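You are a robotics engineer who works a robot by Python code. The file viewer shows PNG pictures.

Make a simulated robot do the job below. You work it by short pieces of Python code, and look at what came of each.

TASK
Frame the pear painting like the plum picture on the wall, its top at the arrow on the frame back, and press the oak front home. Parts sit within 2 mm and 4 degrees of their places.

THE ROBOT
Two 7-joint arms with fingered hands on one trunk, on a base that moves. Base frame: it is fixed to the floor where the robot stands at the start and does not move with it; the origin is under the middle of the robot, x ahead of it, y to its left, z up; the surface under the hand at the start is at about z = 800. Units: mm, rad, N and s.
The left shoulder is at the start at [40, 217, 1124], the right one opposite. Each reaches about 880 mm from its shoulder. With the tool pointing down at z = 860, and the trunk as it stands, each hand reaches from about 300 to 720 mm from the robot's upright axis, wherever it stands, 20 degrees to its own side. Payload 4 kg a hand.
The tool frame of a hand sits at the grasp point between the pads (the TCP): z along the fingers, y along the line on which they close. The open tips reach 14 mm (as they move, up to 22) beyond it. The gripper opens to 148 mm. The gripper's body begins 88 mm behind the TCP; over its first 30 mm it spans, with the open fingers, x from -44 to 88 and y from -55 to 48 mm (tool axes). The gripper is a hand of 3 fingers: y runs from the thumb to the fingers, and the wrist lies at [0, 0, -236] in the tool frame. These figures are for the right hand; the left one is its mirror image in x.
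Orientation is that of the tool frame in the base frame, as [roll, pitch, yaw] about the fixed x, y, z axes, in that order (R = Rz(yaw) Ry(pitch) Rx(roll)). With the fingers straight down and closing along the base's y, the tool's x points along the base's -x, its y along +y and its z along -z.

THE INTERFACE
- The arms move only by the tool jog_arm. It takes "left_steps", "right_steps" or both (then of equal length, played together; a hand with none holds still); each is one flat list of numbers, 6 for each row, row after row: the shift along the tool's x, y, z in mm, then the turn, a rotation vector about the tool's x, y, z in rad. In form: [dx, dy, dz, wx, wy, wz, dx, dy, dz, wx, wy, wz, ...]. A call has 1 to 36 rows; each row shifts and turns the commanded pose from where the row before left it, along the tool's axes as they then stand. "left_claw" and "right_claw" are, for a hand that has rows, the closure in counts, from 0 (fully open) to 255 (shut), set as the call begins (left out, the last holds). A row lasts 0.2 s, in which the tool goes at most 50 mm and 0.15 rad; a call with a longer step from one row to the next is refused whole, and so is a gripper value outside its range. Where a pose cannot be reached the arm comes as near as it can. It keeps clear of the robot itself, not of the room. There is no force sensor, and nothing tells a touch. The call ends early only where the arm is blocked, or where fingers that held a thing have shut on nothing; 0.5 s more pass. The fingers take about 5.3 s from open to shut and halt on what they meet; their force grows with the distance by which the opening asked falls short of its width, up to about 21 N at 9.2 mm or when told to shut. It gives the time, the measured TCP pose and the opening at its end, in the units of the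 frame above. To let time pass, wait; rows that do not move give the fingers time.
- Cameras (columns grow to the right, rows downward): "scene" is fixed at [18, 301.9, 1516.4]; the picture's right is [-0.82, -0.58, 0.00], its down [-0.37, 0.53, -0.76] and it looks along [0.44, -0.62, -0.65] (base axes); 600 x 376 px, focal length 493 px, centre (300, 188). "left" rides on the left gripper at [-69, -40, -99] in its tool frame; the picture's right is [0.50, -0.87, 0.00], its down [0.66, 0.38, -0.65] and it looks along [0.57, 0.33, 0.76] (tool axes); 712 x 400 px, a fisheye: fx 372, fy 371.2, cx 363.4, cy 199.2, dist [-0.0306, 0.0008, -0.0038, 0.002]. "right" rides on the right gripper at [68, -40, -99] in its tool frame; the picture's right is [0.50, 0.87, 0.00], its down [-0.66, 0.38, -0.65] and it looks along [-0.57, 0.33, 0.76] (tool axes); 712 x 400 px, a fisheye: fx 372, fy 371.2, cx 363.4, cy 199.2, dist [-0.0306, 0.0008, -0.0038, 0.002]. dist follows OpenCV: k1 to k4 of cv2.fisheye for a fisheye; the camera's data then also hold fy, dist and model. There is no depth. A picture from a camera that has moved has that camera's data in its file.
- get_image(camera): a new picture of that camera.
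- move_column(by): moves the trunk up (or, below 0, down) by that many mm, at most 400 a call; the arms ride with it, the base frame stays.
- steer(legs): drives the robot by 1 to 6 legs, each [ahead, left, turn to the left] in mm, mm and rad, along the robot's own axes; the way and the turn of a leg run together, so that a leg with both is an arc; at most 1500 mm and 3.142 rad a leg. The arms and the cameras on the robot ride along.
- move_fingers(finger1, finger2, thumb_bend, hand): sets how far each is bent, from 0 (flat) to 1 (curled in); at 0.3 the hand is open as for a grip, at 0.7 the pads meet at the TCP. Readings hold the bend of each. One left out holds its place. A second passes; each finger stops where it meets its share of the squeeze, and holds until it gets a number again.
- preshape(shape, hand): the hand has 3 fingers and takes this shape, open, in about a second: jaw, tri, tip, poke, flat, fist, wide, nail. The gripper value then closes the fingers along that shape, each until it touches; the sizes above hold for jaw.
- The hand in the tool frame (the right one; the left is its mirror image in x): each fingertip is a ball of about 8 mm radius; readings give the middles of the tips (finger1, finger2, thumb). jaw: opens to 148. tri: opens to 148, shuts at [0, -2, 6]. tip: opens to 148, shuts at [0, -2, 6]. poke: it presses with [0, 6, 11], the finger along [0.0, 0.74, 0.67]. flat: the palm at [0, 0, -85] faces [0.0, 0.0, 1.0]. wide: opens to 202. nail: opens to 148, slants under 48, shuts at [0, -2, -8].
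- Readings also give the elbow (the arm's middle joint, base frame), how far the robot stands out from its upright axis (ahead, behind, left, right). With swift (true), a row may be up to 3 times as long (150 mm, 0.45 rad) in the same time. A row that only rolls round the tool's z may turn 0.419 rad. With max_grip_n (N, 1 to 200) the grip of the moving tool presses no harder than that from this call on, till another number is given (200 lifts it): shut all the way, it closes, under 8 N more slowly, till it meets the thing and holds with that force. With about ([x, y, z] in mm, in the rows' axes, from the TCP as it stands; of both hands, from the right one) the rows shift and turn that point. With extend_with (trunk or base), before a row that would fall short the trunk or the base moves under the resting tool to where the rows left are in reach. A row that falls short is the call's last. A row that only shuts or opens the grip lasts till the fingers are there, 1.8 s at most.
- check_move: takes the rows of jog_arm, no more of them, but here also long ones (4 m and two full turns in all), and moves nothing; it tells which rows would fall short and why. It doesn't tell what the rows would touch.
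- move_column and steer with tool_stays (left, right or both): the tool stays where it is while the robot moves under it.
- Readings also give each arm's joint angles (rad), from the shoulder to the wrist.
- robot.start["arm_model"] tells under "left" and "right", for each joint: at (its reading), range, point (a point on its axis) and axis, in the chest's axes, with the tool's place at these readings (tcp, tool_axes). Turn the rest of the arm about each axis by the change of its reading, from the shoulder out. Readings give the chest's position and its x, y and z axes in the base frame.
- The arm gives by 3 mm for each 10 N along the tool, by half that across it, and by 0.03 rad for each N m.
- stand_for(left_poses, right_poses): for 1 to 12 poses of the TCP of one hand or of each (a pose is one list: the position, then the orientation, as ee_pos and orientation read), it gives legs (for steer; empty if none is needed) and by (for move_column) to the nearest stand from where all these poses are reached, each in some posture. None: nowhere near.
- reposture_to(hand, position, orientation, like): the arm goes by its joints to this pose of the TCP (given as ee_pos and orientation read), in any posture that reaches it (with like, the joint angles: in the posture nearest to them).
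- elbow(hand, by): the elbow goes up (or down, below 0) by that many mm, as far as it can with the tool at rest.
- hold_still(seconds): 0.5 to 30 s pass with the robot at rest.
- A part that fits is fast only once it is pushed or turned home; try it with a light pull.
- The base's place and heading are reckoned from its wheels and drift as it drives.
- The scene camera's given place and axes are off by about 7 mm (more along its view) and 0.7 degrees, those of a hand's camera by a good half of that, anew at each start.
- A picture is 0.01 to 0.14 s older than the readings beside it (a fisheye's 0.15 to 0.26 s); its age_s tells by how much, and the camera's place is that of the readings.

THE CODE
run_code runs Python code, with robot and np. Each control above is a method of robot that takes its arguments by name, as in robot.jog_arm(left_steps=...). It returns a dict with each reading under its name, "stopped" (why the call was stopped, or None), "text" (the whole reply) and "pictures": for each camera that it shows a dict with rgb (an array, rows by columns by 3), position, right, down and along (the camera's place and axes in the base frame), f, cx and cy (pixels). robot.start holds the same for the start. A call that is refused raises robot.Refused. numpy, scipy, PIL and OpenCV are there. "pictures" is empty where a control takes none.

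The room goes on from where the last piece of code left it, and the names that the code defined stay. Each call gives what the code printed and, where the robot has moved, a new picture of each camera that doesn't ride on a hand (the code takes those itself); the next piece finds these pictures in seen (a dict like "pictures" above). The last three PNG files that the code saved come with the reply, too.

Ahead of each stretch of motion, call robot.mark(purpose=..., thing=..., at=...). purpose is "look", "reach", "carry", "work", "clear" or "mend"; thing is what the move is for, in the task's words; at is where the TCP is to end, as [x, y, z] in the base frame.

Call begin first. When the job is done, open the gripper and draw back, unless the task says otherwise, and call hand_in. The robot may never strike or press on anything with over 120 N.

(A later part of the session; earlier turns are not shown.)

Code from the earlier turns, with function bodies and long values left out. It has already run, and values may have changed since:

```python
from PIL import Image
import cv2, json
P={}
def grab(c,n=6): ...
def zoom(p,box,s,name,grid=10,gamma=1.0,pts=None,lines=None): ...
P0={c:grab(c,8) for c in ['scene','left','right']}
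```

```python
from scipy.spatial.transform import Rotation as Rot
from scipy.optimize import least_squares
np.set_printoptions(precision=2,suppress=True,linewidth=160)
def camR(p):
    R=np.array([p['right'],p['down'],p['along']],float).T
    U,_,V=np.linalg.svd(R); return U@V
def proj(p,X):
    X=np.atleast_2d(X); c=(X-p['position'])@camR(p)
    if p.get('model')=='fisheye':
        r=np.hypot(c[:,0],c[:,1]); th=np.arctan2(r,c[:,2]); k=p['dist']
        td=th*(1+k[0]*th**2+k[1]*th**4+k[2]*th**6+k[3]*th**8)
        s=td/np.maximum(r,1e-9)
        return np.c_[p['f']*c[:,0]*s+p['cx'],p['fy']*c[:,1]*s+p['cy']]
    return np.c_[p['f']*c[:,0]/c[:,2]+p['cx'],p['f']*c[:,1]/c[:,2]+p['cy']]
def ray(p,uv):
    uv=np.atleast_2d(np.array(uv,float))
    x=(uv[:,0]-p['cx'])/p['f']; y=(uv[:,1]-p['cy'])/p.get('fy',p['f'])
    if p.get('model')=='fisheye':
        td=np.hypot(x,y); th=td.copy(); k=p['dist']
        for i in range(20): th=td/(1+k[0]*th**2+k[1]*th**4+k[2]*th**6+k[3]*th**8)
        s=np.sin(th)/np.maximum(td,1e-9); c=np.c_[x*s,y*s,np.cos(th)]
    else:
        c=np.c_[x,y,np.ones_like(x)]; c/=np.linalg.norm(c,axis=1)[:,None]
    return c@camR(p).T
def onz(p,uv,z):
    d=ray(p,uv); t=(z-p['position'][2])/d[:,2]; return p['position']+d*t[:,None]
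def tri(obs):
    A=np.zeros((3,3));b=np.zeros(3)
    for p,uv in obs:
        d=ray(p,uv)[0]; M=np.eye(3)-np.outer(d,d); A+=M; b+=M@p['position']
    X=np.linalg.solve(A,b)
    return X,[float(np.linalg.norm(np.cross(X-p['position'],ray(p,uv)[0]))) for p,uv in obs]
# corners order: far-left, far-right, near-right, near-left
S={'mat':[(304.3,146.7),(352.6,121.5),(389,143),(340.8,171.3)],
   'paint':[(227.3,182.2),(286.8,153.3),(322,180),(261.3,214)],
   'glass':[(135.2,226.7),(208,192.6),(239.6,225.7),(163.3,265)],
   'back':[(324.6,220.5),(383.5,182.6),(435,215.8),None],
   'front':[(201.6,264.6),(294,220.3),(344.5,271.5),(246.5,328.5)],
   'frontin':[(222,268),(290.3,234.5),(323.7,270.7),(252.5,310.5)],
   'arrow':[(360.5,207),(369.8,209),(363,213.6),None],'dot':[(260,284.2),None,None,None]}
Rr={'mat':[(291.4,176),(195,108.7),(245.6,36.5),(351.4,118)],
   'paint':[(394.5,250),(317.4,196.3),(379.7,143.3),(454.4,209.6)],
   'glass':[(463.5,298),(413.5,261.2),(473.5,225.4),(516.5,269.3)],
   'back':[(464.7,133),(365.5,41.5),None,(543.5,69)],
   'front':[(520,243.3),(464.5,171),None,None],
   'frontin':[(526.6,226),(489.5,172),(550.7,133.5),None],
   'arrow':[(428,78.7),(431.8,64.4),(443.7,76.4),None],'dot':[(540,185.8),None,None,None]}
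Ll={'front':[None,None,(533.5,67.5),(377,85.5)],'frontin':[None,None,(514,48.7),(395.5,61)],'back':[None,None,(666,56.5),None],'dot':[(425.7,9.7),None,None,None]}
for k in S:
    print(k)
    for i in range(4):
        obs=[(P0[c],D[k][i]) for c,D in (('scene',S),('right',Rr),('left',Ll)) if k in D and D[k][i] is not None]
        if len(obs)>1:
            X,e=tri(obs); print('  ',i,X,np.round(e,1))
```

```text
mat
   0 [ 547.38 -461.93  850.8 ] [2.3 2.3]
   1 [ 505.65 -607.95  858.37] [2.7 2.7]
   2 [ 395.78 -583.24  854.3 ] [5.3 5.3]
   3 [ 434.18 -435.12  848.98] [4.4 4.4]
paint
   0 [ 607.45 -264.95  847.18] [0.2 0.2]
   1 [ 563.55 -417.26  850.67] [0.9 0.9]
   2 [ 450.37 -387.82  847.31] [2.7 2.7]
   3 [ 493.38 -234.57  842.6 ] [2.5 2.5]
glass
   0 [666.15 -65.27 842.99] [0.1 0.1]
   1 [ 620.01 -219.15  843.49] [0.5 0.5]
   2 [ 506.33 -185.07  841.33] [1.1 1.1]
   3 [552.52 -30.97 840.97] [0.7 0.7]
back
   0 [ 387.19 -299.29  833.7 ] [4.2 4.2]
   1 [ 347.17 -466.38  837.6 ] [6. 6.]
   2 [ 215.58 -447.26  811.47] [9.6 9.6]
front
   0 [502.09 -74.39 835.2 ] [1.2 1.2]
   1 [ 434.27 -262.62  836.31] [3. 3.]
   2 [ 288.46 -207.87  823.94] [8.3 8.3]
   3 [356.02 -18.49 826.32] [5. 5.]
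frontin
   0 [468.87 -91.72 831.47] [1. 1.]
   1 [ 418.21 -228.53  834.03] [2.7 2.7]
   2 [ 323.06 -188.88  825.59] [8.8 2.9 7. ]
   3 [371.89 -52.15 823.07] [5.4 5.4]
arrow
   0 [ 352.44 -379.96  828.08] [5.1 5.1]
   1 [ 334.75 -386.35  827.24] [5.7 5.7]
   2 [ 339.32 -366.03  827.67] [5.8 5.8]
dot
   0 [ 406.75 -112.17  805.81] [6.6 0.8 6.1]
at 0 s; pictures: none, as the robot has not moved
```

```python
def adj(p,d):
    q=dict(p); R=camR(p); R2=R@Rot.from_rotvec(d[3:6]).as_matrix()
    q['position']=p['position']+R@d[:3]; q['right'],q['down'],q['along']=R2.T
    return q
def rect(cx,cy,z,a,L,W):
    # a: direction of "top" (far) in base; L: long (left-right), W: short
    u=np.array([np.cos(a),np.sin(a),0]); v=np.array([-np.sin(a),np.cos(a),0]); c=np.array([cx,cy,z])
    return np.array([c+u*W/2+v*L/2,c+u*W/2-v*L/2,c-u*W/2-v*L/2,c-u*W/2+v*L/2])
names=['mx','my','ma','px','py','pa','gx','gy','ga','zs','L','W','bx','by','ba','bz','bL','bW','fx','fy','fa','fz','fL','fW','iz','iL','iW','dx','dy','dz']
x0=dict(zip(names,[470,-520,-0.27,528,-326,-0.27,586,-125,-0.28,845,160,120,300,-370,-0.2,825,175,135,395,-140,-0.33,830,200,160,828,145,105,406,-112,800]))
def model(v):
    return {'mat':rect(v['mx'],v['my'],v['zs'],v['ma'],v['L'],v['W']),'paint':rect(v['px'],v['py'],v['zs'],v['pa'],v['L'],v['W']),
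      'glass':rect(v['gx'],v['gy'],v['zs'],v['ga'],v['L'],v['W']),'back':rect(v['bx'],v['by'],v['bz'],v['ba'],v['bL'],v['bW']),
      'front':rect(v['fx'],v['fy'],v['fz'],v['fa'],v['fL'],v['fW']),'frontin':rect(v['fx'],v['fy'],v['iz'],v['fa'],v['iL'],v['iW']),'dot':np.array([[v['dx'],v['dy'],v['dz']]])}
def res(x,show=False):
    v=dict(zip(names,x[18:])); M=model(v); r=[]
    for j,(c,D) in enumerate((('scene',S),('right',Rr),('left',Ll))):
        d=x[6*j:6*j+6]; q=adj(P0[c],d)
        for k in M:
            if k in D:
                for i in range(len(M[k])):
                    if D[k][i] is not None:
                        e=proj(q,M[k][i])[0]-D[k][i]; r+=list(e/0.6)
                        if show: print(c,k,i,e)
        s=1 if c=='scene' else 0.55
        r+=list(d[:3]/(s*np.array([5,5,8])))+list(d[3:]/(s*0.009))
    return np.array(r)
sol=least_squares(res,np.r_[np.zeros(18),[x0[n] for n in names]],x_scale='jac')
res(sol.x,True)
sd=np.sqrt(np.diag(np.linalg.inv(sol.jac.T@sol.jac)))
for j in range(3): print(sol.x[6*j:6*j+3],np.degrees(sol.x[6*j+3:6*j+6]))
print({n:(round(a,3),round(b,3)) for n,a,b in zip(names,sol.x[18:],sd[18:])})
```

```text
scene mat 0 [-0.5  -0.44]
scene mat 1 [ 0.07 -0.19]
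scene mat 2 [0.61 0.05]
scene mat 3 [-0.51 -0.09]
scene paint 0 [0.01 0.6 ]
scene paint 1 [-0.03  0.48]
scene paint 2 [0.   0.23]
scene paint 3 [-0.29 -0.54]
scene glass 0 [-0.12 -0.18]
scene glass 1 [ 0.31 -0.01]
scene glass 2 [ 0.3  -0.15]
scene glass 3 [-0.01  0.08]
scene back 0 [-0.39  0.05]
scene back 1 [-0.05  0.01]
scene back 2 [-0.09 -0.12]
scene front 0 [0.16 0.1 ]
scene front 1 [ 0.05 -0.32]
scene front 2 [0.23 0.73]
scene front 3 [-0.16 -0.19]
scene frontin 0 [0.14 0.56]
scene frontin 1 [-0.09  0.16]
scene frontin 2 [-0.1 -0.2]
scene frontin 3 [ 0.07 -0.58]
scene dot 0 [0.27 0.06]
right mat 0 [0.23 0.12]
right mat 1 [-0.17  0.29]
right mat 2 [ 0.03 -0.3 ]
right mat 3 [ 0.05 -0.27]
right paint 0 [-0.22 -0.69]
right paint 1 [ 0.09 -0.2 ]
right paint 2 [-0.23  0.44]
right paint 3 [ 0.06 -0.11]
right glass 0 [-0.17 -0.36]
right glass 1 [0.23 0.56]
right glass 2 [0.16 0.46]
right glass 3 [-0.05 -0.26]
right back 0 [-0.08 -0.04]
right back 1 [ 0.18 -0.1 ]
right back 3 [-0.08 -0.12]
right front 0 [-0.12 -0.26]
right front 1 [0.38 0.21]
right frontin 0 [0.25 0.45]
right frontin 1 [-0.62  0.14]
right frontin 2 [ 0.01 -0.32]
right dot 0 [-0.05  0.15]
left back 2 [0.21 0.1 ]
left front 2 [0.36 0.09]
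left front 3 [-0.15 -0.12]
left frontin 2 [-0.32 -0.09]
left frontin 3 [0.06 0.14]
left dot 0 [-0.09 -0.03]
[-2.5   2.79  9.69] [-0.45 -0.6  -0.47]
[-0.4  -1.64 -0.38] [ 0.25 -0.16 -0.05]
[-0.8   1.75 -4.06] [-0.07  0.07  0.15]
{'mx': (np.float64(486.884), np.float64(2.889)), 'my': (np.float64(-525.414), np.float64(3.05)), 'ma': (np.float64(-0.233), np.float64(0.005)), 'px': (np.float64(540.704), np.float64(2.918)), 'py': (np.float64(-320.926), np.float64(2.477)), 'pa': (np.float64(-0.254), np.float64(0.005)), 'gx': (np.float64(594.665), np.float64(3.146)), 'gy': (np.float64(-116.853), np.float64(2.743)), 'ga': (np.float64(-0.283), np.float64(0.006)), 'zs': (np.float64(827.712), np.float64(3.962)), 'L': (np.float64(161.474), np.float64(1.239)), 'W': (np.float64(121.965), np.float64(1.049)), 'bx': (np.float64(308.49), np.float64(2.572)), 'by': (np.float64(-364.167), np.float64(2.402)), 'ba': (np.float64(-0.222), np.float64(0.005)), 'bz': (np.float64(817.773), np.float64(3.885)), 'bL': (np.float64(176.338), np.float64(1.554)), 'bW': (np.float64(136.571), np.float64(1.293)), 'fx': (np.float64(398.977), np.float64(2.51)), 'fy': (np.float64(-134.62), np.float64(2.415)), 'fa': (np.float64(-0.337), np.float64(0.004)), 'fz': (np.float64(822.007), np.float64(3.828)), 'fL': (np.float64(200.84), np.float64(1.591)), 'fW': (np.float64(160.113), np.float64(1.435)), 'iz': (np.float64(818.99), np.float64(3.819)), 'iL': (np.float64(147.045), np.float64(1.234)), 'iW': (np.float64(107.251), np.float64(1.078)), 'dx': (np.float64(408.054), np.float64(2.585)), 'dy': (np.float64(-108.652), np.float64(2.52)), 'dz': (np.float64(796.987), np.float64(4.095))}
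at 0 s; pictures: none, as the robot has not moved
```

```python
Q={c:adj(P0[c],sol.x[6*j:6*j+6]) for j,c in enumerate(['scene','right','left'])}
V=dict(zip(names,sol.x[18:]))
# plum picture
for n,a,b in [('top right back',(274,37.3),(248.5,370)),('top right front',(281.3,42),(260,363.5)),('bottom right front',(282.6,109.7),(280.5,250)),('mat win top right',(264.5,63.5),(290,347)),('mat win bot right',(265.6,99),(296.7,289.5)),('table corner',(350,119.3),(169.5,105.5))]:
    print(n,tri([(Q['scene'],a),(Q['right'],b)]))
print('plum bottom left',tri([(Q['scene'],(207,141.5)),(Q['right'],(387,310))]))
zt=V['dz']
print('table far edge',onz(Q['scene'],[(125,227),(220,180.5),(295,145)],zt), onz(Q['right'],[(452,300),(169.5,105.5)],zt))
print('table near edge',onz(Q['left'],[(340,127),(508,92),(700,68.5)],zt))
def loc(X,cx,cy,a):
    X=np.atleast_2d(X); u=np.array([np.cos(a),np.sin(a)]); v=np.array([-np.sin(a),np.cos(a)]); d=X[:,:2]-[cx,cy]
    return np.c_[d@u,d@v,X[:,2]]
def ortho(p,cx,cy,a,z,hw,hh,s,name=None,grid=10,gamma=1.0,rects=()):
    # top-down rectified view; up = u (far), left = v
    from PIL import ImageDraw
    vs=np.arange(hw,-hw,-1/s)-0.5/s; us=np.arange(hh,-hh,-1/s)-0.5/s
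    Vv,Uu=np.meshgrid(vs,us)
    X=np.c_[cx+Uu.ravel()*np.cos(a)-Vv.ravel()*np.sin(a),cy+Uu.ravel()*np.sin(a)+Vv.ravel()*np.cos(a),np.full(Uu.size,z)]
    uv=proj(p,X).astype(np.float32)
    im=cv2.remap(p['rgb'].astype(np.float32),uv[:,0].reshape(Uu.shape),uv[:,1].reshape(Uu.shape),cv2.INTER_CUBIC)
    im=Image.fromarray((255*(np.clip(im,0,255)/255)**gamma).astype(np.uint8)); d=ImageDraw.Draw(im)
    if grid:
        for v in range(-(hw//grid)*grid,hw+1,grid):
            d.text(((hw-v)*s-6,2),str(v),fill=(255,255,0))
            for u in range(-(hh//grid)*grid,hh+1,grid):
                X_,Y_=(hw-v)*s,(hh-u)*s; d.ellipse([X_-1,Y_-1,X_+1,Y_+1],fill=(255,255,0))
        for u in range(-(hh//grid)*grid,hh+1,grid): d.text((2,(hh-u)*s-5),str(u),fill=(255,255,0))
    for L,W in rects: d.rectangle([(hw-L/2)*s,(hh-W/2)*s,(hw+L/2)*s,(hh+W/2)*s],outline=(255,0,0))
    if name: im.save(name)
    return im
ortho(Q['scene'],V['gx'],V['gy'],V['ga'],V['zs']-3,100,80,5,'a.png',gamma=0.7)
ortho(Q['scene'],V['bx'],V['by'],V['ba'],V['bz'],105,85,6,'b.png',gamma=0.7)
ortho(Q['right'],V['bx'],V['by'],V['ba'],V['bz'],105,85,6,'c.png')
```

```text
top right back (array([ 633.38, -449.68, 1080.5 ]), [0.49578677772112895, 0.4957867777215676])
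top right front (array([ 609.94, -443.68, 1078.73]), [0.4086791755668824, 0.4086791755671534])
bottom right front (array([ 611.07, -443.33,  919.1 ]), [0.14103335692729937, 0.14103335692740057])
mat win top right (array([ 626.99, -408.14, 1040.84]), [0.2268972933920442, 0.22689729339199735])
mat win bot right (array([ 629.24, -408.35,  956.92]), [0.13789150291678792, 0.13789150291655333])
table corner (array([ 561.17, -664.37,  796.17]), [0.3704948839040441, 0.3704948839039448])
plum bottom left (array([ 657.99, -252.62,  922.34]), [0.32719546580607795, 0.3271954658060656])
table far edge [[ 720.61  -59.55  796.99]
 [ 665.62 -279.55  796.99]
 [ 609.8  -486.83  796.99]] [[ 725.95  -37.49  796.99]
 [ 560.13 -664.05  796.99]]
table near edge [[ 317.39   64.28  796.99]
 [ 257.28 -162.72  796.99]
 [ 157.37 -541.25  796.99]]
at 0 s; pictures: a.png, b.png, c.png
```

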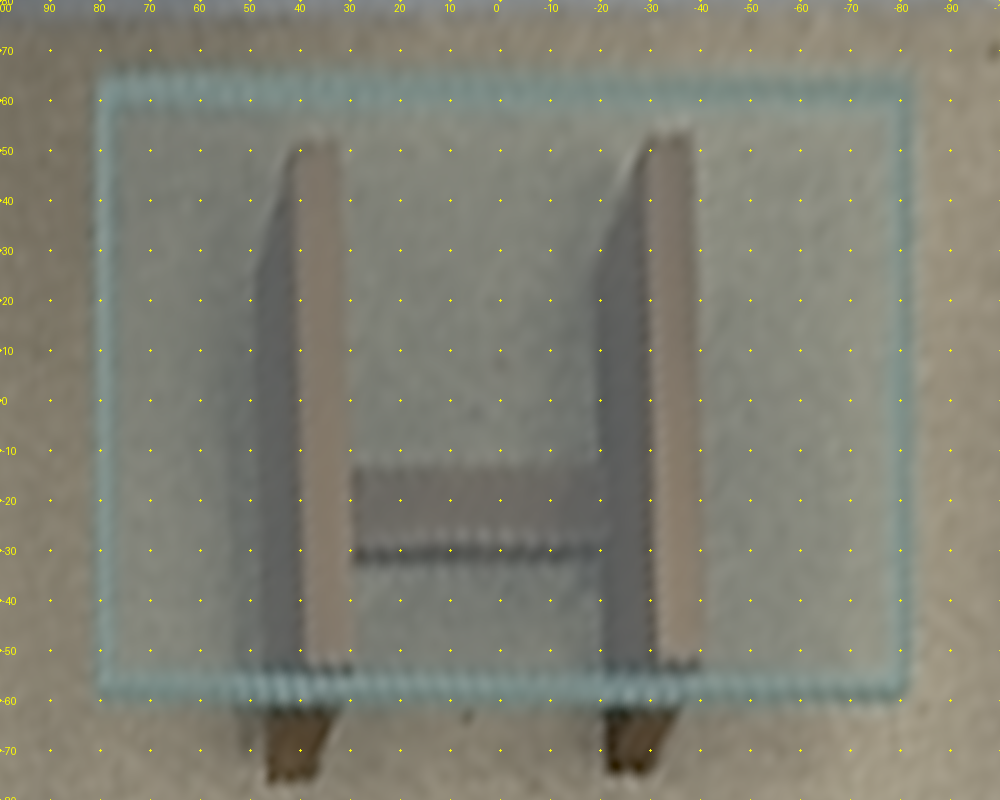

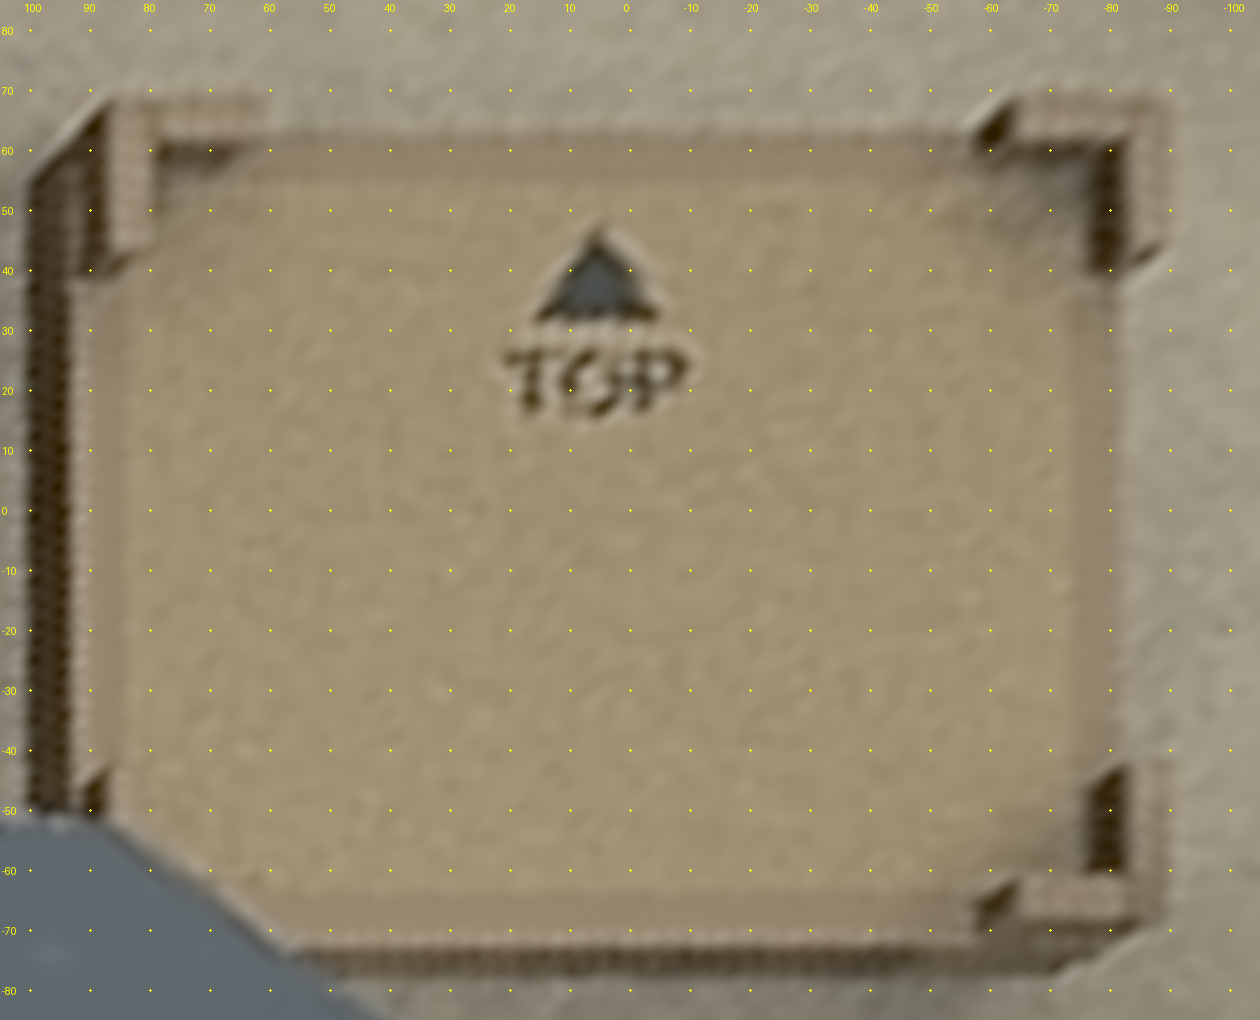

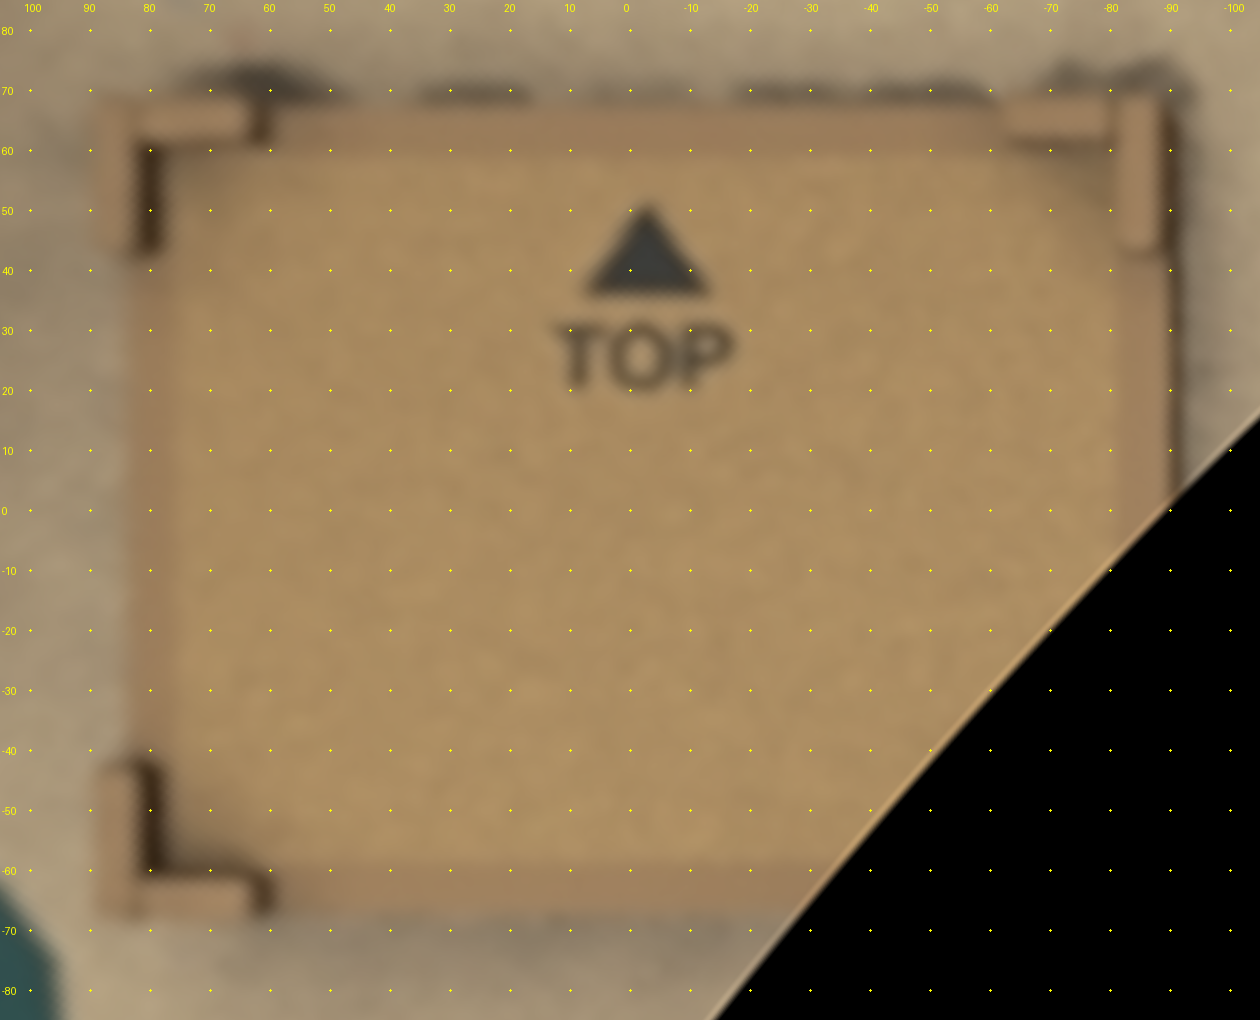

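```python
from scipy.spatial.transform import Slerp
from scipy.interpolate import CubicSpline, PchipInterpolator
def pose(r,h): return np.array(r[h+'_ee_pos'],float),Rot.from_euler('xyz',r[h+'_orientation']).as_matrix()
np.set_printoptions(precision=4)
for h in ['left','right']:
    p,R=pose(robot.start,h); print(h,robot.start[h+'_ee_pos'],robot.start[h+'_orientation'],R.T@(P0[h]['position']-p)); print((R.T@camR(P0[h])).T)
    print(P[h]['position'],P0[h]['position'])
np.set_printoptions(precision=2)
r=robot.get_image(camera='right'); print(r['text'])
def Rdown(a): return Rot.from_euler('z',a).as_matrix()@np.diag([-1.,1,-1])
CMD={h:pose(robot.start,h) for h in ['left','right']}
def rows_from(p0,R0,poses):
    rows=[]
    for p,R in poses:
        rows+=list(R0.T@(p-p0))+list(Rot.from_matrix(R0.T@R).as_rotvec()); p0,R0=p,R
    return [float(x) for x in rows]
def chk(h,poses):
    r=robot.check_move(**{h+'_steps':rows_from(*CMD[h],[(np.array(p,float),R) for p,R in poses])}); print(r['text'])
chk('right',[((350,-470,990),Rdown(-0.1)),((450,-390,890),Rdown(-0.2)),((538,-330,835),Rdown(-0.254)),((306,-373,860),Rdown(-0.222)),((306,-373,820),Rdown(-0.222)),((485,-535,835),Rdown(-0.233)),((306,-373,820),Rdown(-0.222)),((592,-126,835),Rdown(-0.283)),((306,-373,820),Rdown(-0.222)),((397,-140,805),Rdown(-0.337)),((306,-373,805),Rdown(-0.222))])
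```

```text
left [449.8, -46.9, 1135.0] [-3.137, 0.002, -3.14] [-69.3317 -40.5583 -97.4763]
[[ 0.4985 -0.8669  0.0013]
 [ 0.6538  0.375  -0.6572]
 [ 0.5693  0.3285  0.7537]]
[ 519.   -86.9 1232.8] [ 519.   -86.9 1232.8]
right [325.4, -486.5, 1129.8] [3.139, 0.0, -3.141] [  69.9233  -38.9994 -100.0014]
[[ 0.4996  0.8663 -0.0013]
 [-0.6567  0.3777 -0.6528]
 [-0.565   0.327   0.7575]]
[ 255.5 -525.8 1229.7] [ 255.5 -525.8 1229.7]
taken
right hand would fall short: row 8, 9, 10, 11 (row 8: joint 1, 2 at its end (1 is at the shoulder); short by 146.0 mm and 0.017 rad; another posture of the arm reaches the last pose; with extend_with the robot looks for a place from which the rows are in reach)
right fingertips at the last pose, as now bent (base frame): [[244.0, -317.0, 800.0], [383.0, -348.0, 800.0], [286.0, -452.0, 800.0]]
at 0 s; pictures: scene
```

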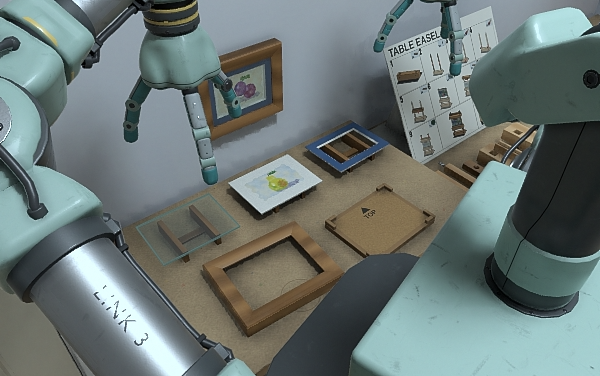

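```python
AM=robot.start['arm_model']
CH=(np.array(robot.start['chest position']),np.array(robot.start['chest axes']).T)
def fk(h,q,ch=None,allpts=False):
    ch=ch or CH
    m=AM[h]; R=np.eye(3); t=np.zeros(3); pts=[];axs=[]
    for i in range(7):
        ax=np.array(m['axis'][i]); ax/=np.linalg.norm(ax); pt=np.array(m['point'][i])
        pts.append(ch[0]+ch[1]@(R@pt+t)); axs.append(ch[1]@R@ax)
        Ri=Rot.from_rotvec(ax*(q[i]-m['at'][i])).as_matrix(); ti=pt-Ri@pt
        t=R@ti+t; R=R@Ri
    p=ch[0]+ch[1]@(R@np.array(m['tcp'])+t); Rt=ch[1]@R@np.array(m['tool_axes']).T
    return (p,Rt,np.array(pts),np.array(axs)) if allpts else (p,Rt)
def ik(h,p,R,q0,ez=None,ch=None):
    rg=np.array(AM[h]['range'])
    def f(q):
        pp,RR,pts,_=fk(h,q,ch,True)
        r=list(pp-p)+list(300*Rot.from_matrix(R.T@RR).as_rotvec())+list(0.3*(q-q0))
        if ez is not None: r.append(0.1*(pts[3][2]-ez))
        return r
    s=least_squares(f,np.clip(q0,rg[:,0]+1e-3,rg[:,1]-1e-3),bounds=(rg[:,0],rg[:,1]))
    return s.x,np.linalg.norm(s.fun[:6])
q0=np.array(AM['right']['at'])
T={'start':(CMD['right'][0],0),'w1':((350,-470,990),-0.1),'w2':((450,-390,890),-0.2),'paint':((538,-330,835),-0.254),'back':((306,-373,820),-0.222),'mat':((485,-535,835),-0.233),'glass':((592,-126,835),-0.283),'front':((397,-140,805),-0.337)}
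for k,(p,a) in T.items():
    print(k)
    for ez in [1330,1280,1220,1160,1100,1040]:
        best=None
        for qq in [q0,np.array([1.2,0.8,1.2,1.5,-2,2,1])]:
            q,e=ik('right',np.array(p,float),Rdown(a),qq,ez)
            if best is None or e<best[1]-0.1: best=(q,e)
        q,e=best; _,_,pts,axs=fk('right',q,None,True)
        print('  ',ez,q,round(e,1),'elbow',pts[3],'ax6',axs[5])
```

```text
start
   1330 [ 0.1   2.15  0.09  1.76 -1.63  2.01  1.11] 0.0 elbow [  50.12 -519.12 1330.  ] ax6 [ 0.38  0.78 -0.5 ]
   1280 [ 0.01  1.98  0.37  1.76 -1.93  2.32  1.05] 0.0 elbow [  66.18 -546.63 1280.07] ax6 [ 0.43  0.75 -0.5 ]
   1220 [-0.36  1.82  0.94  1.76 -2.49  2.86  0.72] 0.1 elbow [  96.52 -563.75 1224.82] ax6 [ 0.65  0.57 -0.5 ]
   1160 [-0.36  1.82  0.94  1.76 -2.49  2.86  0.72] 0.8 elbow [  96.43 -564.02 1223.92] ax6 [ 0.65  0.57 -0.5 ]
   1100 [-0.36  1.82  0.95  1.76 -2.49  2.86  0.72] 1.5 elbow [  96.33 -564.3  1223.02] ax6 [ 0.65  0.57 -0.5 ]
   1040 [-0.37  1.81  0.95  1.76 -2.49  2.86  0.72] 2.3 elbow [  96.23 -564.57 1222.11] ax6 [ 0.65  0.57 -0.5 ]
w1
   1330 [-0.12  2.2  -0.12  1.96 -1.42  1.34  1.57] 0.0 elbow [  94.52 -514.37 1329.96] ax6 [ 0.09  0.86 -0.5 ]
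   1280 [-0.1   2.02  0.03  1.96 -1.65  1.59  1.58] 0.0 elbow [  86.15 -544.47 1279.98] ax6 [ 0.08  0.86 -0.5 ]
   1220 [-0.19  1.83  0.3   1.96 -1.91  1.9   1.52] 0.0 elbow [  87.73 -566.41 1220.03] ax6 [ 0.13  0.86 -0.5 ]
   1160 [-0.83  1.69  1.11  1.96 -2.2   2.24  1.38] 0.0 elbow [  99.59 -575.63 1160.5 ] ax6 [ 0.25  0.83 -0.5 ]
   1100 [-1.15  1.67  1.46  1.96 -2.26  2.32  1.33] 0.2 elbow [ 102.8  -576.07 1148.74] ax6 [ 0.29  0.82 -0.5 ]
   1040 [-1.15  1.67  1.46  1.97 -2.26  2.32  1.33] 0.5 elbow [ 102.46 -576.14 1148.59] ax6 [ 0.29  0.82 -0.5 ]
w2
   1330 [-0.73  2.54  0.04  1.83 -1.01  0.78  1.85] 0.0 elbow [ 261.99 -422.76 1329.87] ax6 [-0.07  0.86 -0.5 ]
   1280 [-0.79  2.29  0.35  1.83 -1.45  1.1   2.  ] 0.0 elbow [ 236.43 -483.26 1279.98] ax6 [-0.2   0.84 -0.5 ]
   1220 [-0.98  2.11  0.73  1.83 -1.76  1.42  1.99] 0.0 elbow [ 221.12 -519.71 1220.06] ax6 [-0.19  0.84 -0.5 ]
   1160 [ 1.83  1.14 -1.91  1.83 -2.03  1.73  1.9 ] 0.0 elbow [ 214.29 -536.29 1159.67] ax6 [-0.11  0.86 -0.5 ]
   1100 [ 1.39  1.15 -1.32  1.83 -2.31  2.05  1.75] 0.0 elbow [ 213.97 -537.42 1099.76] ax6 [ 0.02  0.87 -0.5 ]
   1040 [ 1.03  1.06 -0.8   1.83 -2.71  2.45  1.46] 0.0 elbow [ 220.   -523.64 1039.92] ax6 [ 0.26  0.82 -0.5 ]
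paint
   1330 [ 2.    0.64 -2.57  1.51 -1.38  1.08  2.06] 0.7 elbow [ 325.14 -421.53 1227.91] ax6 [-0.2   0.84 -0.5 ]
   1280 [-1.1   2.57  0.45  1.51 -1.22  0.98  2.02] 0.4 elbow [ 330.86 -403.95 1243.94] ax6 [-0.17  0.85 -0.5 ]
   1220 [-1.15  2.49  0.6   1.51 -1.4   1.1   2.06] 0.0 elbow [ 324.25 -424.53 1223.98] ax6 [-0.2   0.84 -0.5 ]
   1160 [ 1.75  0.81 -2.06  1.51 -1.83  1.46  2.04] 0.0 elbow [ 308.64 -462.6  1159.71] ax6 [-0.19  0.85 -0.5 ]
   1100 [ 1.48  0.86 -1.6   1.51 -2.18  1.77  1.92] 0.0 elbow [ 299.73 -473.17 1099.77] ax6 [-0.09  0.86 -0.5 ]
   1040 [ 1.2   0.82 -1.14  1.51 -2.56  2.12  1.71] 0.0 elbow [ 295.16 -464.87 1039.85] ax6 [ 0.1   0.86 -0.5 ]
back
   1330 [-0.73  2.54 -0.23  2.34 -1.95  0.32  3.  ] 0.1 elbow [ 259.84 -429.14 1325.61] ax6 [-0.81  0.31 -0.5 ]
   1280 [-0.68  2.23 -0.03  2.34 -1.94  0.76  2.68] 0.0 elbow [ 203.44 -504.68 1279.86] ax6 [-0.67  0.54 -0.5 ]
   1220 [-0.72  1.99  0.2   2.34 -2.04  1.12  2.5 ] 0.0 elbow [ 162.5  -547.75 1219.95] ax6 [-0.57  0.66 -0.5 ]
   1160 [-0.97  1.8   0.59  2.34 -2.16  1.43  2.35] 0.0 elbow [ 135.09 -567.95 1160.09] ax6 [-0.46  0.74 -0.5 ]
   1100 [ 1.21  1.43 -1.45  2.34 -2.3   1.72  2.18] 0.0 elbow [ 116.17 -573.42 1099.4 ] ax6 [-0.33  0.8  -0.5 ]
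   1040 [ 0.41  1.33 -0.53  2.34 -2.48  2.03  1.99] 0.0 elbow [ 104.9  -566.45 1039.88] ax6 [-0.17  0.85 -0.5 ]
mat
   1330 [ 2.03  1.03 -2.57  1.31 -1.5   1.27  1.5 ] 0.7 elbow [ 232.8  -520.35 1190.89] ax6 [ 0.26  0.83 -0.5 ]
   1280 [-1.02  2.57 -0.27  1.3  -0.3   0.84  1.01] 0.3 elbow [ 311.89 -421.47 1258.83] ax6 [ 0.62  0.61 -0.5 ]
   1220 [-1.02  2.23  0.29  1.3  -1.21  1.1   1.46] 0.0 elbow [ 251.41 -499.49 1219.96] ax6 [ 0.29  0.81 -0.5 ]
   1160 [ 1.86  1.11 -2.24  1.3  -1.74  1.44  1.49] 0.0 elbow [ 220.04 -533.1  1159.58] ax6 [ 0.27  0.82 -0.5 ]
   1100 [ 1.41  1.17 -1.51  1.3  -2.16  1.77  1.38] 0.0 elbow [ 207.09 -541.04 1099.66] ax6 [ 0.35  0.79 -0.5 ]
   1040 [ 0.99  1.1  -0.82  1.3  -2.61  2.12  1.16] 0.0 elbow [ 207.26 -530.72 1039.87] ax6 [ 0.52  0.69 -0.5 ]
glass
   1330 [ 1.92  0.13 -2.57  1.24 -1.06  1.06  2.2 ] 1.2 elbow [ 391.1  -247.22 1224.81] ax6 [-0.3   0.81 -0.5 ]
   1280 [ 1.92  0.13 -2.57  1.24 -1.06  1.07  2.2 ] 0.6 elbow [ 391.29 -246.95 1224.21] ax6 [-0.29  0.81 -0.5 ]
   1220 [ 1.9   0.15 -2.52  1.23 -1.11  1.09  2.22] 0.0 elbow [ 392.06 -252.47 1219.51] ax6 [-0.31  0.81 -0.5 ]
   1160 [ 1.71  0.31 -2.05  1.23 -1.7   1.44  2.28] 0.0 elbow [ 394.35 -302.42 1159.71] ax6 [-0.36  0.79 -0.5 ]
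   1100 [ 1.51  0.36 -1.63  1.23 -2.15  1.77  2.18] 0.0 elbow [ 391.05 -318.06 1099.79] ax6 [-0.27  0.82 -0.5 ]
   1040 [ 1.3   0.34 -1.23  1.23 -2.63  2.13  1.95] 0.0 elbow [ 383.89 -310.   1039.86] ax6 [-0.08  0.86 -0.5 ]
front
   1330 [ 1.68  0.59 -2.01  2.1  -2.08  1.42  3.  ] 5.6 elbow [ 357.64 -397.27 1146.55] ax6 [-0.78  0.39 -0.49]
   1280 [ 1.66  0.6  -1.99  2.11 -2.1   1.44  3.  ] 4.1 elbow [ 357.16 -398.6  1141.93] ax6 [-0.78  0.39 -0.49]
   1220 [ 1.65  0.6  -1.97  2.11 -2.12  1.46  3.  ] 2.4 elbow [ 356.63 -399.92 1136.93] ax6 [-0.77  0.39 -0.5 ]
   1160 [ 1.63  0.61 -1.95  2.12 -2.14  1.48  3.  ] 0.8 elbow [ 356.14 -401.02 1132.38] ax6 [-0.77  0.4  -0.5 ]
   1100 [ 1.51  0.64 -1.8   2.12 -2.24  1.65  2.92] 0.0 elbow [ 350.36 -409.12 1099.8 ] ax6 [-0.74  0.46 -0.5 ]
   1040 [ 1.29  0.65 -1.5   2.12 -2.45  1.95  2.73] 0.0 elbow [ 337.09 -412.96 1039.83] ax6 [-0.63  0.59 -0.5 ]
at 0 s; pictures: none, as the robot has not moved
```

```python
print('easel board',tri([(Q['scene'],(383,46.5)),(Q['right'],(79,153))]))
for p,a in [((350,-470,960),-0.15),((360,-460,930),-0.2),((350,-460,930),-0.2)]:
    for ez in [1100,1060]:
        q,e=ik('right',np.array(p,float),Rdown(a),np.array([0.5,1.3,-0.4,2.0,-2.5,2.3,1.5]),ez)
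        _,_,pts,axs=fk('right',q,None,True); print(p,ez,q,round(e,2),pts[3])
q1,e=ik('right',np.array((360,-460,930.)),Rdown(-0.2),np.array([0.5,1.3,-0.4,2.0,-2.5,2.3,1.5]),1070)
print(q1)
for t in np.linspace(0,1,9):
    p,R,pts,_=fk('right',q0+(q1-q0)*t,None,True); print(round(t,2),p,R[:,2],pts[3])
RM=np.array([[0.5,0.866,0],[-0.6553,0.3784,-0.6538],[-0.5662,0.3269,0.7567]]).T; U_,_,V_=np.linalg.svd(RM); RM=U_@V_
TM=np.array([68.4,-39.5,-99.])
def fakecam(p,R):
    q=dict(P0['right']); q['position']=np.array(p)+R@TM; q['right'],q['down'],q['along']=(R@RM).T; return q
M=model(V)
for p,a in [((360,-460,930),-0.2),((340,-470,940),-0.1),((335,-475,930),0)]:
    c=fakecam(p,Rdown(a)); print(p,a)
    for k in ['back','paint','mat']: print('  ',k,np.round(proj(c,M[k])).tolist())
```

```text
easel board (array([ 497.63, -679.32, 1009.6 ]), [1.0946109864315157, 1.0946109864314233])
(350, -470, 960) 1100 [ 0.87  1.42 -0.54  1.99 -2.49  2.48  1.28] 0.0 [ 109.27 -574.87 1099.97]
(350, -470, 960) 1060 [ 0.66  1.32 -0.23  1.99 -2.86  2.85  0.96] 0.06 [ 122.73 -567.97 1065.71]
(360, -460, 930) 1100 [ 0.96  1.42 -0.74  2.   -2.38  2.27  1.49] 0.0 [ 113.46 -574.03 1099.88]
(360, -460, 930) 1060 [ 0.65  1.31 -0.32  2.   -2.67  2.58  1.26] 0.0 [ 124.23 -566.62 1060.05]
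(350, -460, 930) 1100 [ 0.85  1.44 -0.63  2.03 -2.37  2.27  1.5 ] 0.0 [ 104.28 -575.79 1099.91]
(350, -460, 930) 1060 [ 0.56  1.33 -0.24  2.03 -2.66  2.58  1.27] 0.0 [ 115.17 -568.68 1060.06]
[ 0.69  1.34 -0.39  2.   -2.58  2.49  1.33]
0.0 [ 320.94 -483.33 1133.13] [ 0.  0. -1.] [  45.33 -517.66 1332.32]
0.12 [ 308.3  -503.36 1105.25] [-0.01  0.01 -1.  ] [  36.85 -537.95 1299.28]
0.25 [ 300.54 -516.16 1075.44] [-0.03  0.01 -1.  ] [  33.51 -554.54 1264.33]
0.38 [ 298.1  -521.98 1045.14] [-0.04  0.02 -1.  ] [  35.53 -567.25 1228.45]
0.5 [ 301.1  -521.19 1015.73] [-0.05  0.02 -1.  ] [  42.95 -575.91 1192.68]
0.62 [ 309.35 -514.17  988.49] [-0.05  0.02 -1.  ] [  55.62 -580.45 1158.02]
0.75 [ 322.41 -501.36  964.52] [-0.04  0.02 -1.  ] [  73.22 -580.81 1125.44]
0.88 [ 339.58 -483.16  944.77] [-0.03  0.01 -1.  ] [  95.26 -576.99 1095.85]
1.0 [ 360. -460.  930.] [ 0.  0. -1.] [ 121.11 -569.04 1070.02]
(360, -460, 930) -0.2
   back [[549.0, 182.0], [357.0, 59.0], [489.0, -120.0], [659.0, 62.0]]
   paint [[455.0, 337.0], [336.0, 299.0], [416.0, 224.0], [536.0, 284.0]]
   mat [[291.0, 281.0], [130.0, 211.0], [152.0, 96.0], [361.0, 194.0]]
(340, -470, 940) -0.1
   back [[524.0, 208.0], [360.0, 86.0], [503.0, -70.0], [639.0, 106.0]]
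   paint [[426.0, 343.0], [317.0, 300.0], [398.0, 238.0], [505.0, 299.0]]
   mat [[277.0, 281.0], [128.0, 205.0], [163.0, 100.0], [351.0, 208.0]]
(335, -475, 930) 0
   back [[510.0, 233.0], [360.0, 102.0], [524.0, -42.0], [634.0, 142.0]]
   paint [[399.0, 355.0], [295.0, 308.0], [383.0, 254.0], [482.0, 318.0]]
   mat [[256.0, 287.0], [110.0, 199.0], [155.0, 97.0], [338.0, 222.0]]
at 0 s; pictures: none, as the robot has not moved
```

```python
VIEWS=[{'tag':'start','r':robot.start,'scene':P0['scene'],'right':P0['right'],'left':P0['left']}]
def show(r,h='right'):
    print('t',r['time_s'],'stopped',r['stopped'])
    for k in ['ee_pos','orientation','finger_gap','bend','fingertips','joint angles','elbow']: print('  ',k,r[h+'_'+k])
    print('   chest',r['chest position'],r['robot x, y, heading'])
def snap(tag,r,cams=('scene','right')):
    v={'tag':tag,'r':r,'cmd':{h:CMD[h] for h in CMD}}
    for c in cams: v[c]=grab(c,3 if c=='scene' else 8)
    VIEWS.append(v); return v
def save(p,name,s=2):
    im=Image.fromarray(np.clip(p['rgb'],0,255).astype(np.uint8)); im.resize((im.width*s,im.height*s),Image.LANCZOS).save(name)
robot.mark(purpose='reach',thing='pear painting',at=[538,-330,838])
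r=robot.preshape(shape='wide',hand='right'); show(r)
v=snap('wide',r)
p1=np.array([350,-465,935.]); R1=Rdown(-0.15)
q1,e=ik('right',p1,R1,q1,1080)
r=robot.reposture_to(hand='right',position=p1.tolist(),orientation=Rot.from_matrix(R1).as_euler('xyz').tolist(),like=q1.tolist())
print(r['text'])
CMD['right']=(p1,R1)
v=snap('w1',r)
save(VIEWS[1]['right'],'a.png'); save(v['right'],'b.png'); save(v['scene'],'c.png')
print(VIEWS[1]['right']['position'],v['right']['position'],fakecam(p1,R1)['position'])
```

```text
t 0.9 stopped None
   ee_pos [325.6, -486.1, 1130.3]
   orientation [3.138, -0.002, -3.141]
   finger_gap 199.7
   bend [0.04, 0.04, 0.0]
   fingertips [[95.0, 54.0, -11.6], [-95.3, 54.9, -12.2], [0.2, -108.0, -13.0]]
   joint angles [0.115, 2.164, 0.082, 1.772, -1.614, 2.007, 1.117]
   elbow [44.3, -517.4, 1328.9]
   chest [3.8, -1.7, 1123.7] [-1.8, 1.8, -0.003]
time_s: 3.8
left_ee_pos: [449.8, -46.8, 1134.9]
left_orientation: [-3.139, 0.0, -3.14]
left_finger_gap: 147.9
left_shape: jaw
left_bend: [0.3, 0.3, 0.3]
left_fingertips: [[-71.4, 41.2, 5.4], [71.0, 41.4, 6.0], [0.4, -81.5, 5.4]]
left_joint angles: [2.065, 0.07, -1.48, 1.347, -1.908, 2.236, -1.016]
left_elbow: [359.4, 213.3, 1300.3]
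right_ee_pos: [349.2, -464.2, 934.0]
right_orientation: [3.141, 0.003, 2.995]
right_finger_gap: 200.3
right_shape: wide
right_bend: [0.04, 0.04, 0.0]
right_fingertips: [[95.9, 54.6, -11.7], [-96.7, 54.9, -11.2], [0.2, -108.0, -13.0]]
right_joint angles: [0.651, 1.405, -0.361, 2.039, -2.485, 2.421, 1.344]
right_elbow: [107.2, -575.4, 1082.7]
trunk travel left (down, up): [-294.0, 211.0]
robot x, y, heading: [-1.8, 1.8, -0.003]
stands out: [545.0, 276.0, 279.0, 649.0]
chest position: [4.1, -1.9, 1124.0]
chest axes: [[1.0, 0.0, -0.0037], [0.0, 1.0, 0.0023], [0.0037, -0.0023, 1.0]]
[ 255.8 -525.5 1230.1] [ 275.7 -494.8 1033.8] [ 276.47 -493.83 1034.  ]
at 4 s; pictures: scene, a.png, b.png, c.png
```

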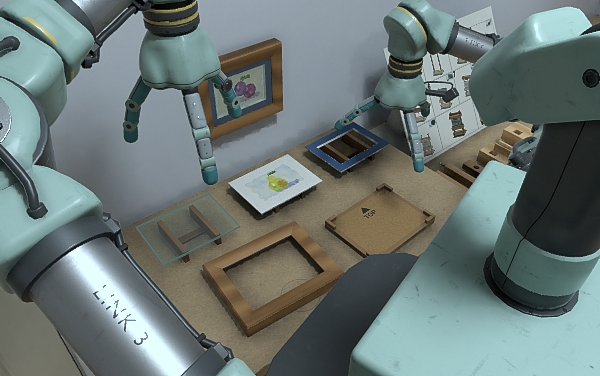

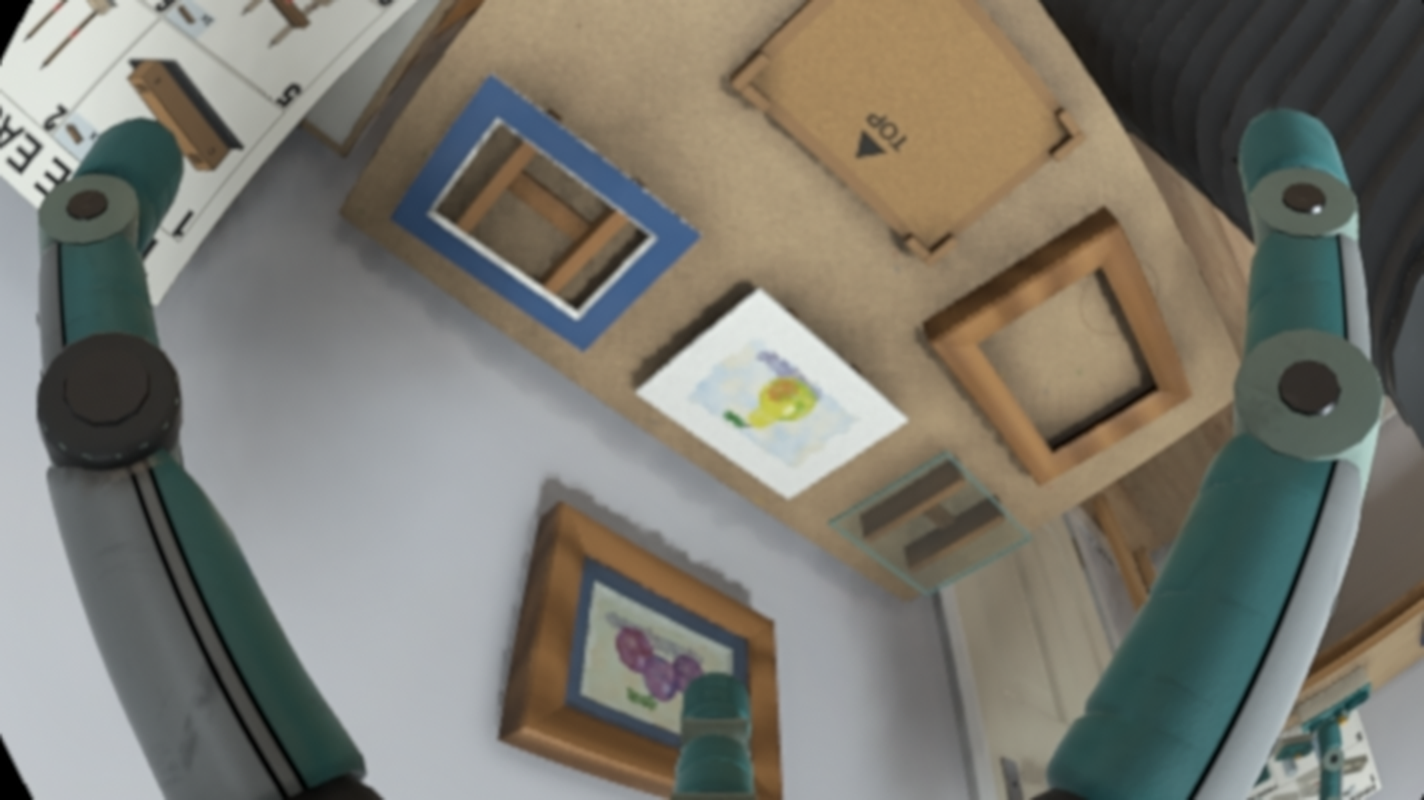

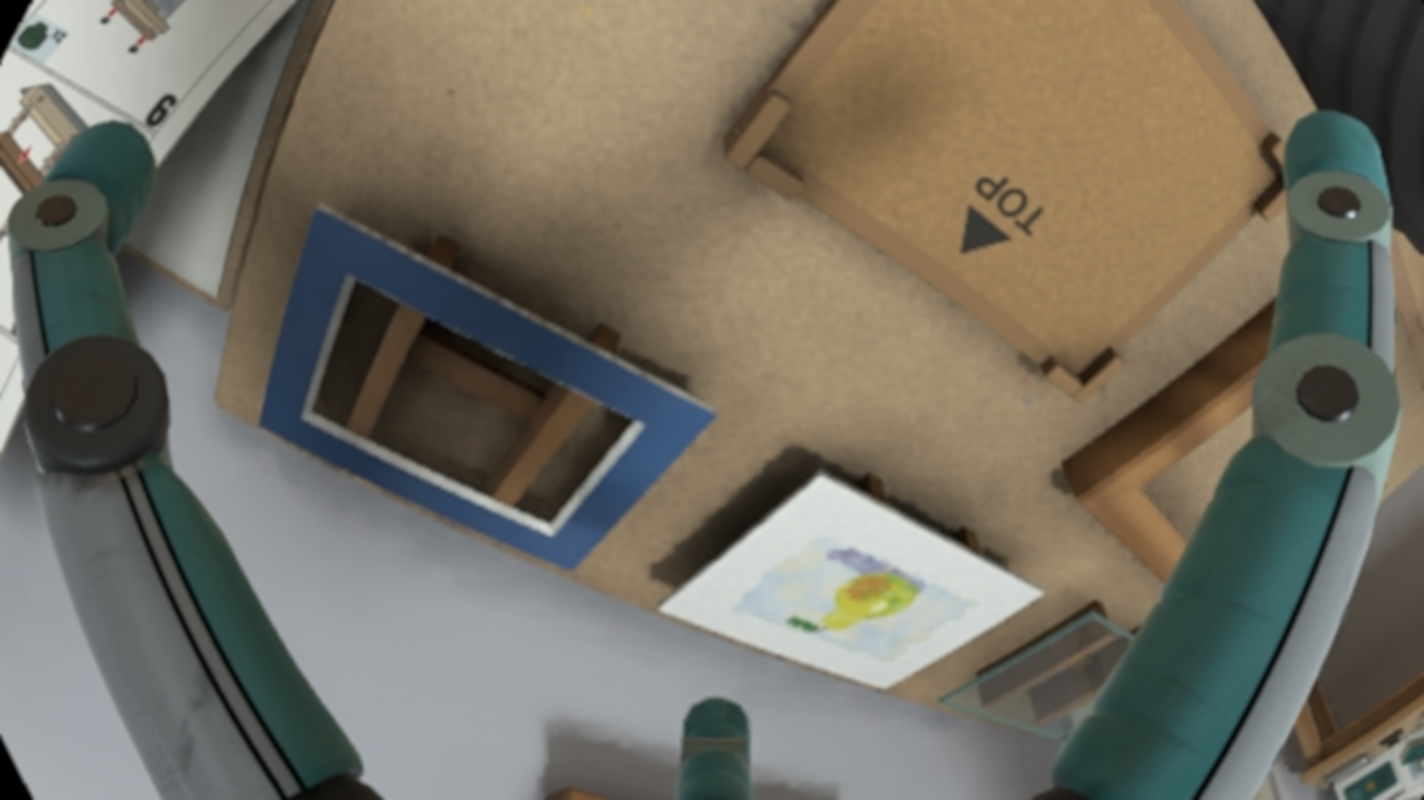

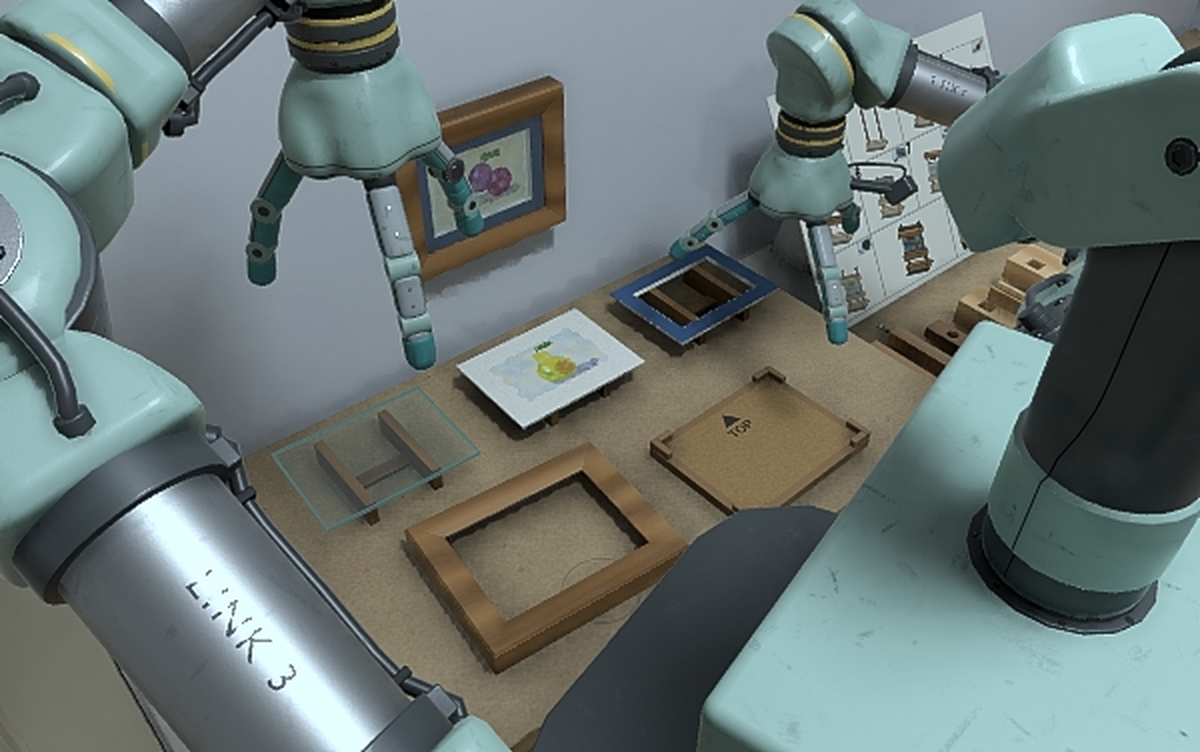

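```python
def toolcam(d=np.zeros(6)): return adj(fakecam(np.zeros(3),np.eye(3)),d)
def ballcirc(c,X,rad=8):
    d=X-c['position']; D=np.linalg.norm(d); d/=D; a=np.cross(d,[0,0.3,1]); a/=np.linalg.norm(a); b=np.cross(d,a); t=np.linspace(0,2*np.pi,40)
    return proj(c,X+rad*(np.cos(t)[:,None]*a+np.sin(t)[:,None]*b))
def tile(files,name,cols):
    ims=[Image.open(f) for f in files]; w=max(i.width for i in ims); h=max(i.height for i in ims)
    o=Image.new('RGB',(w*cols,h*((len(ims)+cols-1)//cols)))
    for k,i in enumerate(ims): o.paste(i,((k%cols)*w,(k//cols)*h))
    o.save(name)
import os; os.makedirs('/tmp/t',exist_ok=True)
fs=[]
c=toolcam()
for vi in [0,2]:
    v=VIEWS[vi]
    for k,X in enumerate(np.array(v['r']['right_fingertips'])):
        u=proj(c,X)[0]; x,y=int(u[0]),int(u[1]); f=f'/tmp/t/{vi}{k}.bmp'
        zoom(v['right'],(x-35,y-35,x+35,y+35),7,f,pts=[u],lines=[ballcirc(c,X)]); fs.append(f); print(u)
tile(fs,'a.png',3)
fs=[]
for vi,h in [(0,'left'),(0,'right'),(2,'right')]:
    v=VIEWS[vi]; p,R=pose(v['r'],h)
    for k,X in enumerate(np.array(v['r'][h+'_fingertips'])):
        X=p+R@X; u=proj(Q['scene'],X)[0]; x,y=int(u[0]),int(u[1]); f=f'/tmp/t/s{vi}{h}{k}.bmp'
        zoom(v['scene'],(x-18,y-22,x+18,y+14),11,f,pts=[u],lines=[ballcirc(Q['scene'],X)]); fs.append(f)
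tile(fs,'b.png',3)
```

```text
[576.07  80.83]
[363.99 302.35]
[151.75  80.44]
[665.89  74.05]
[361.94 356.35]
[63.29 79.15]
at 4 s; pictures: a.png, b.png
```

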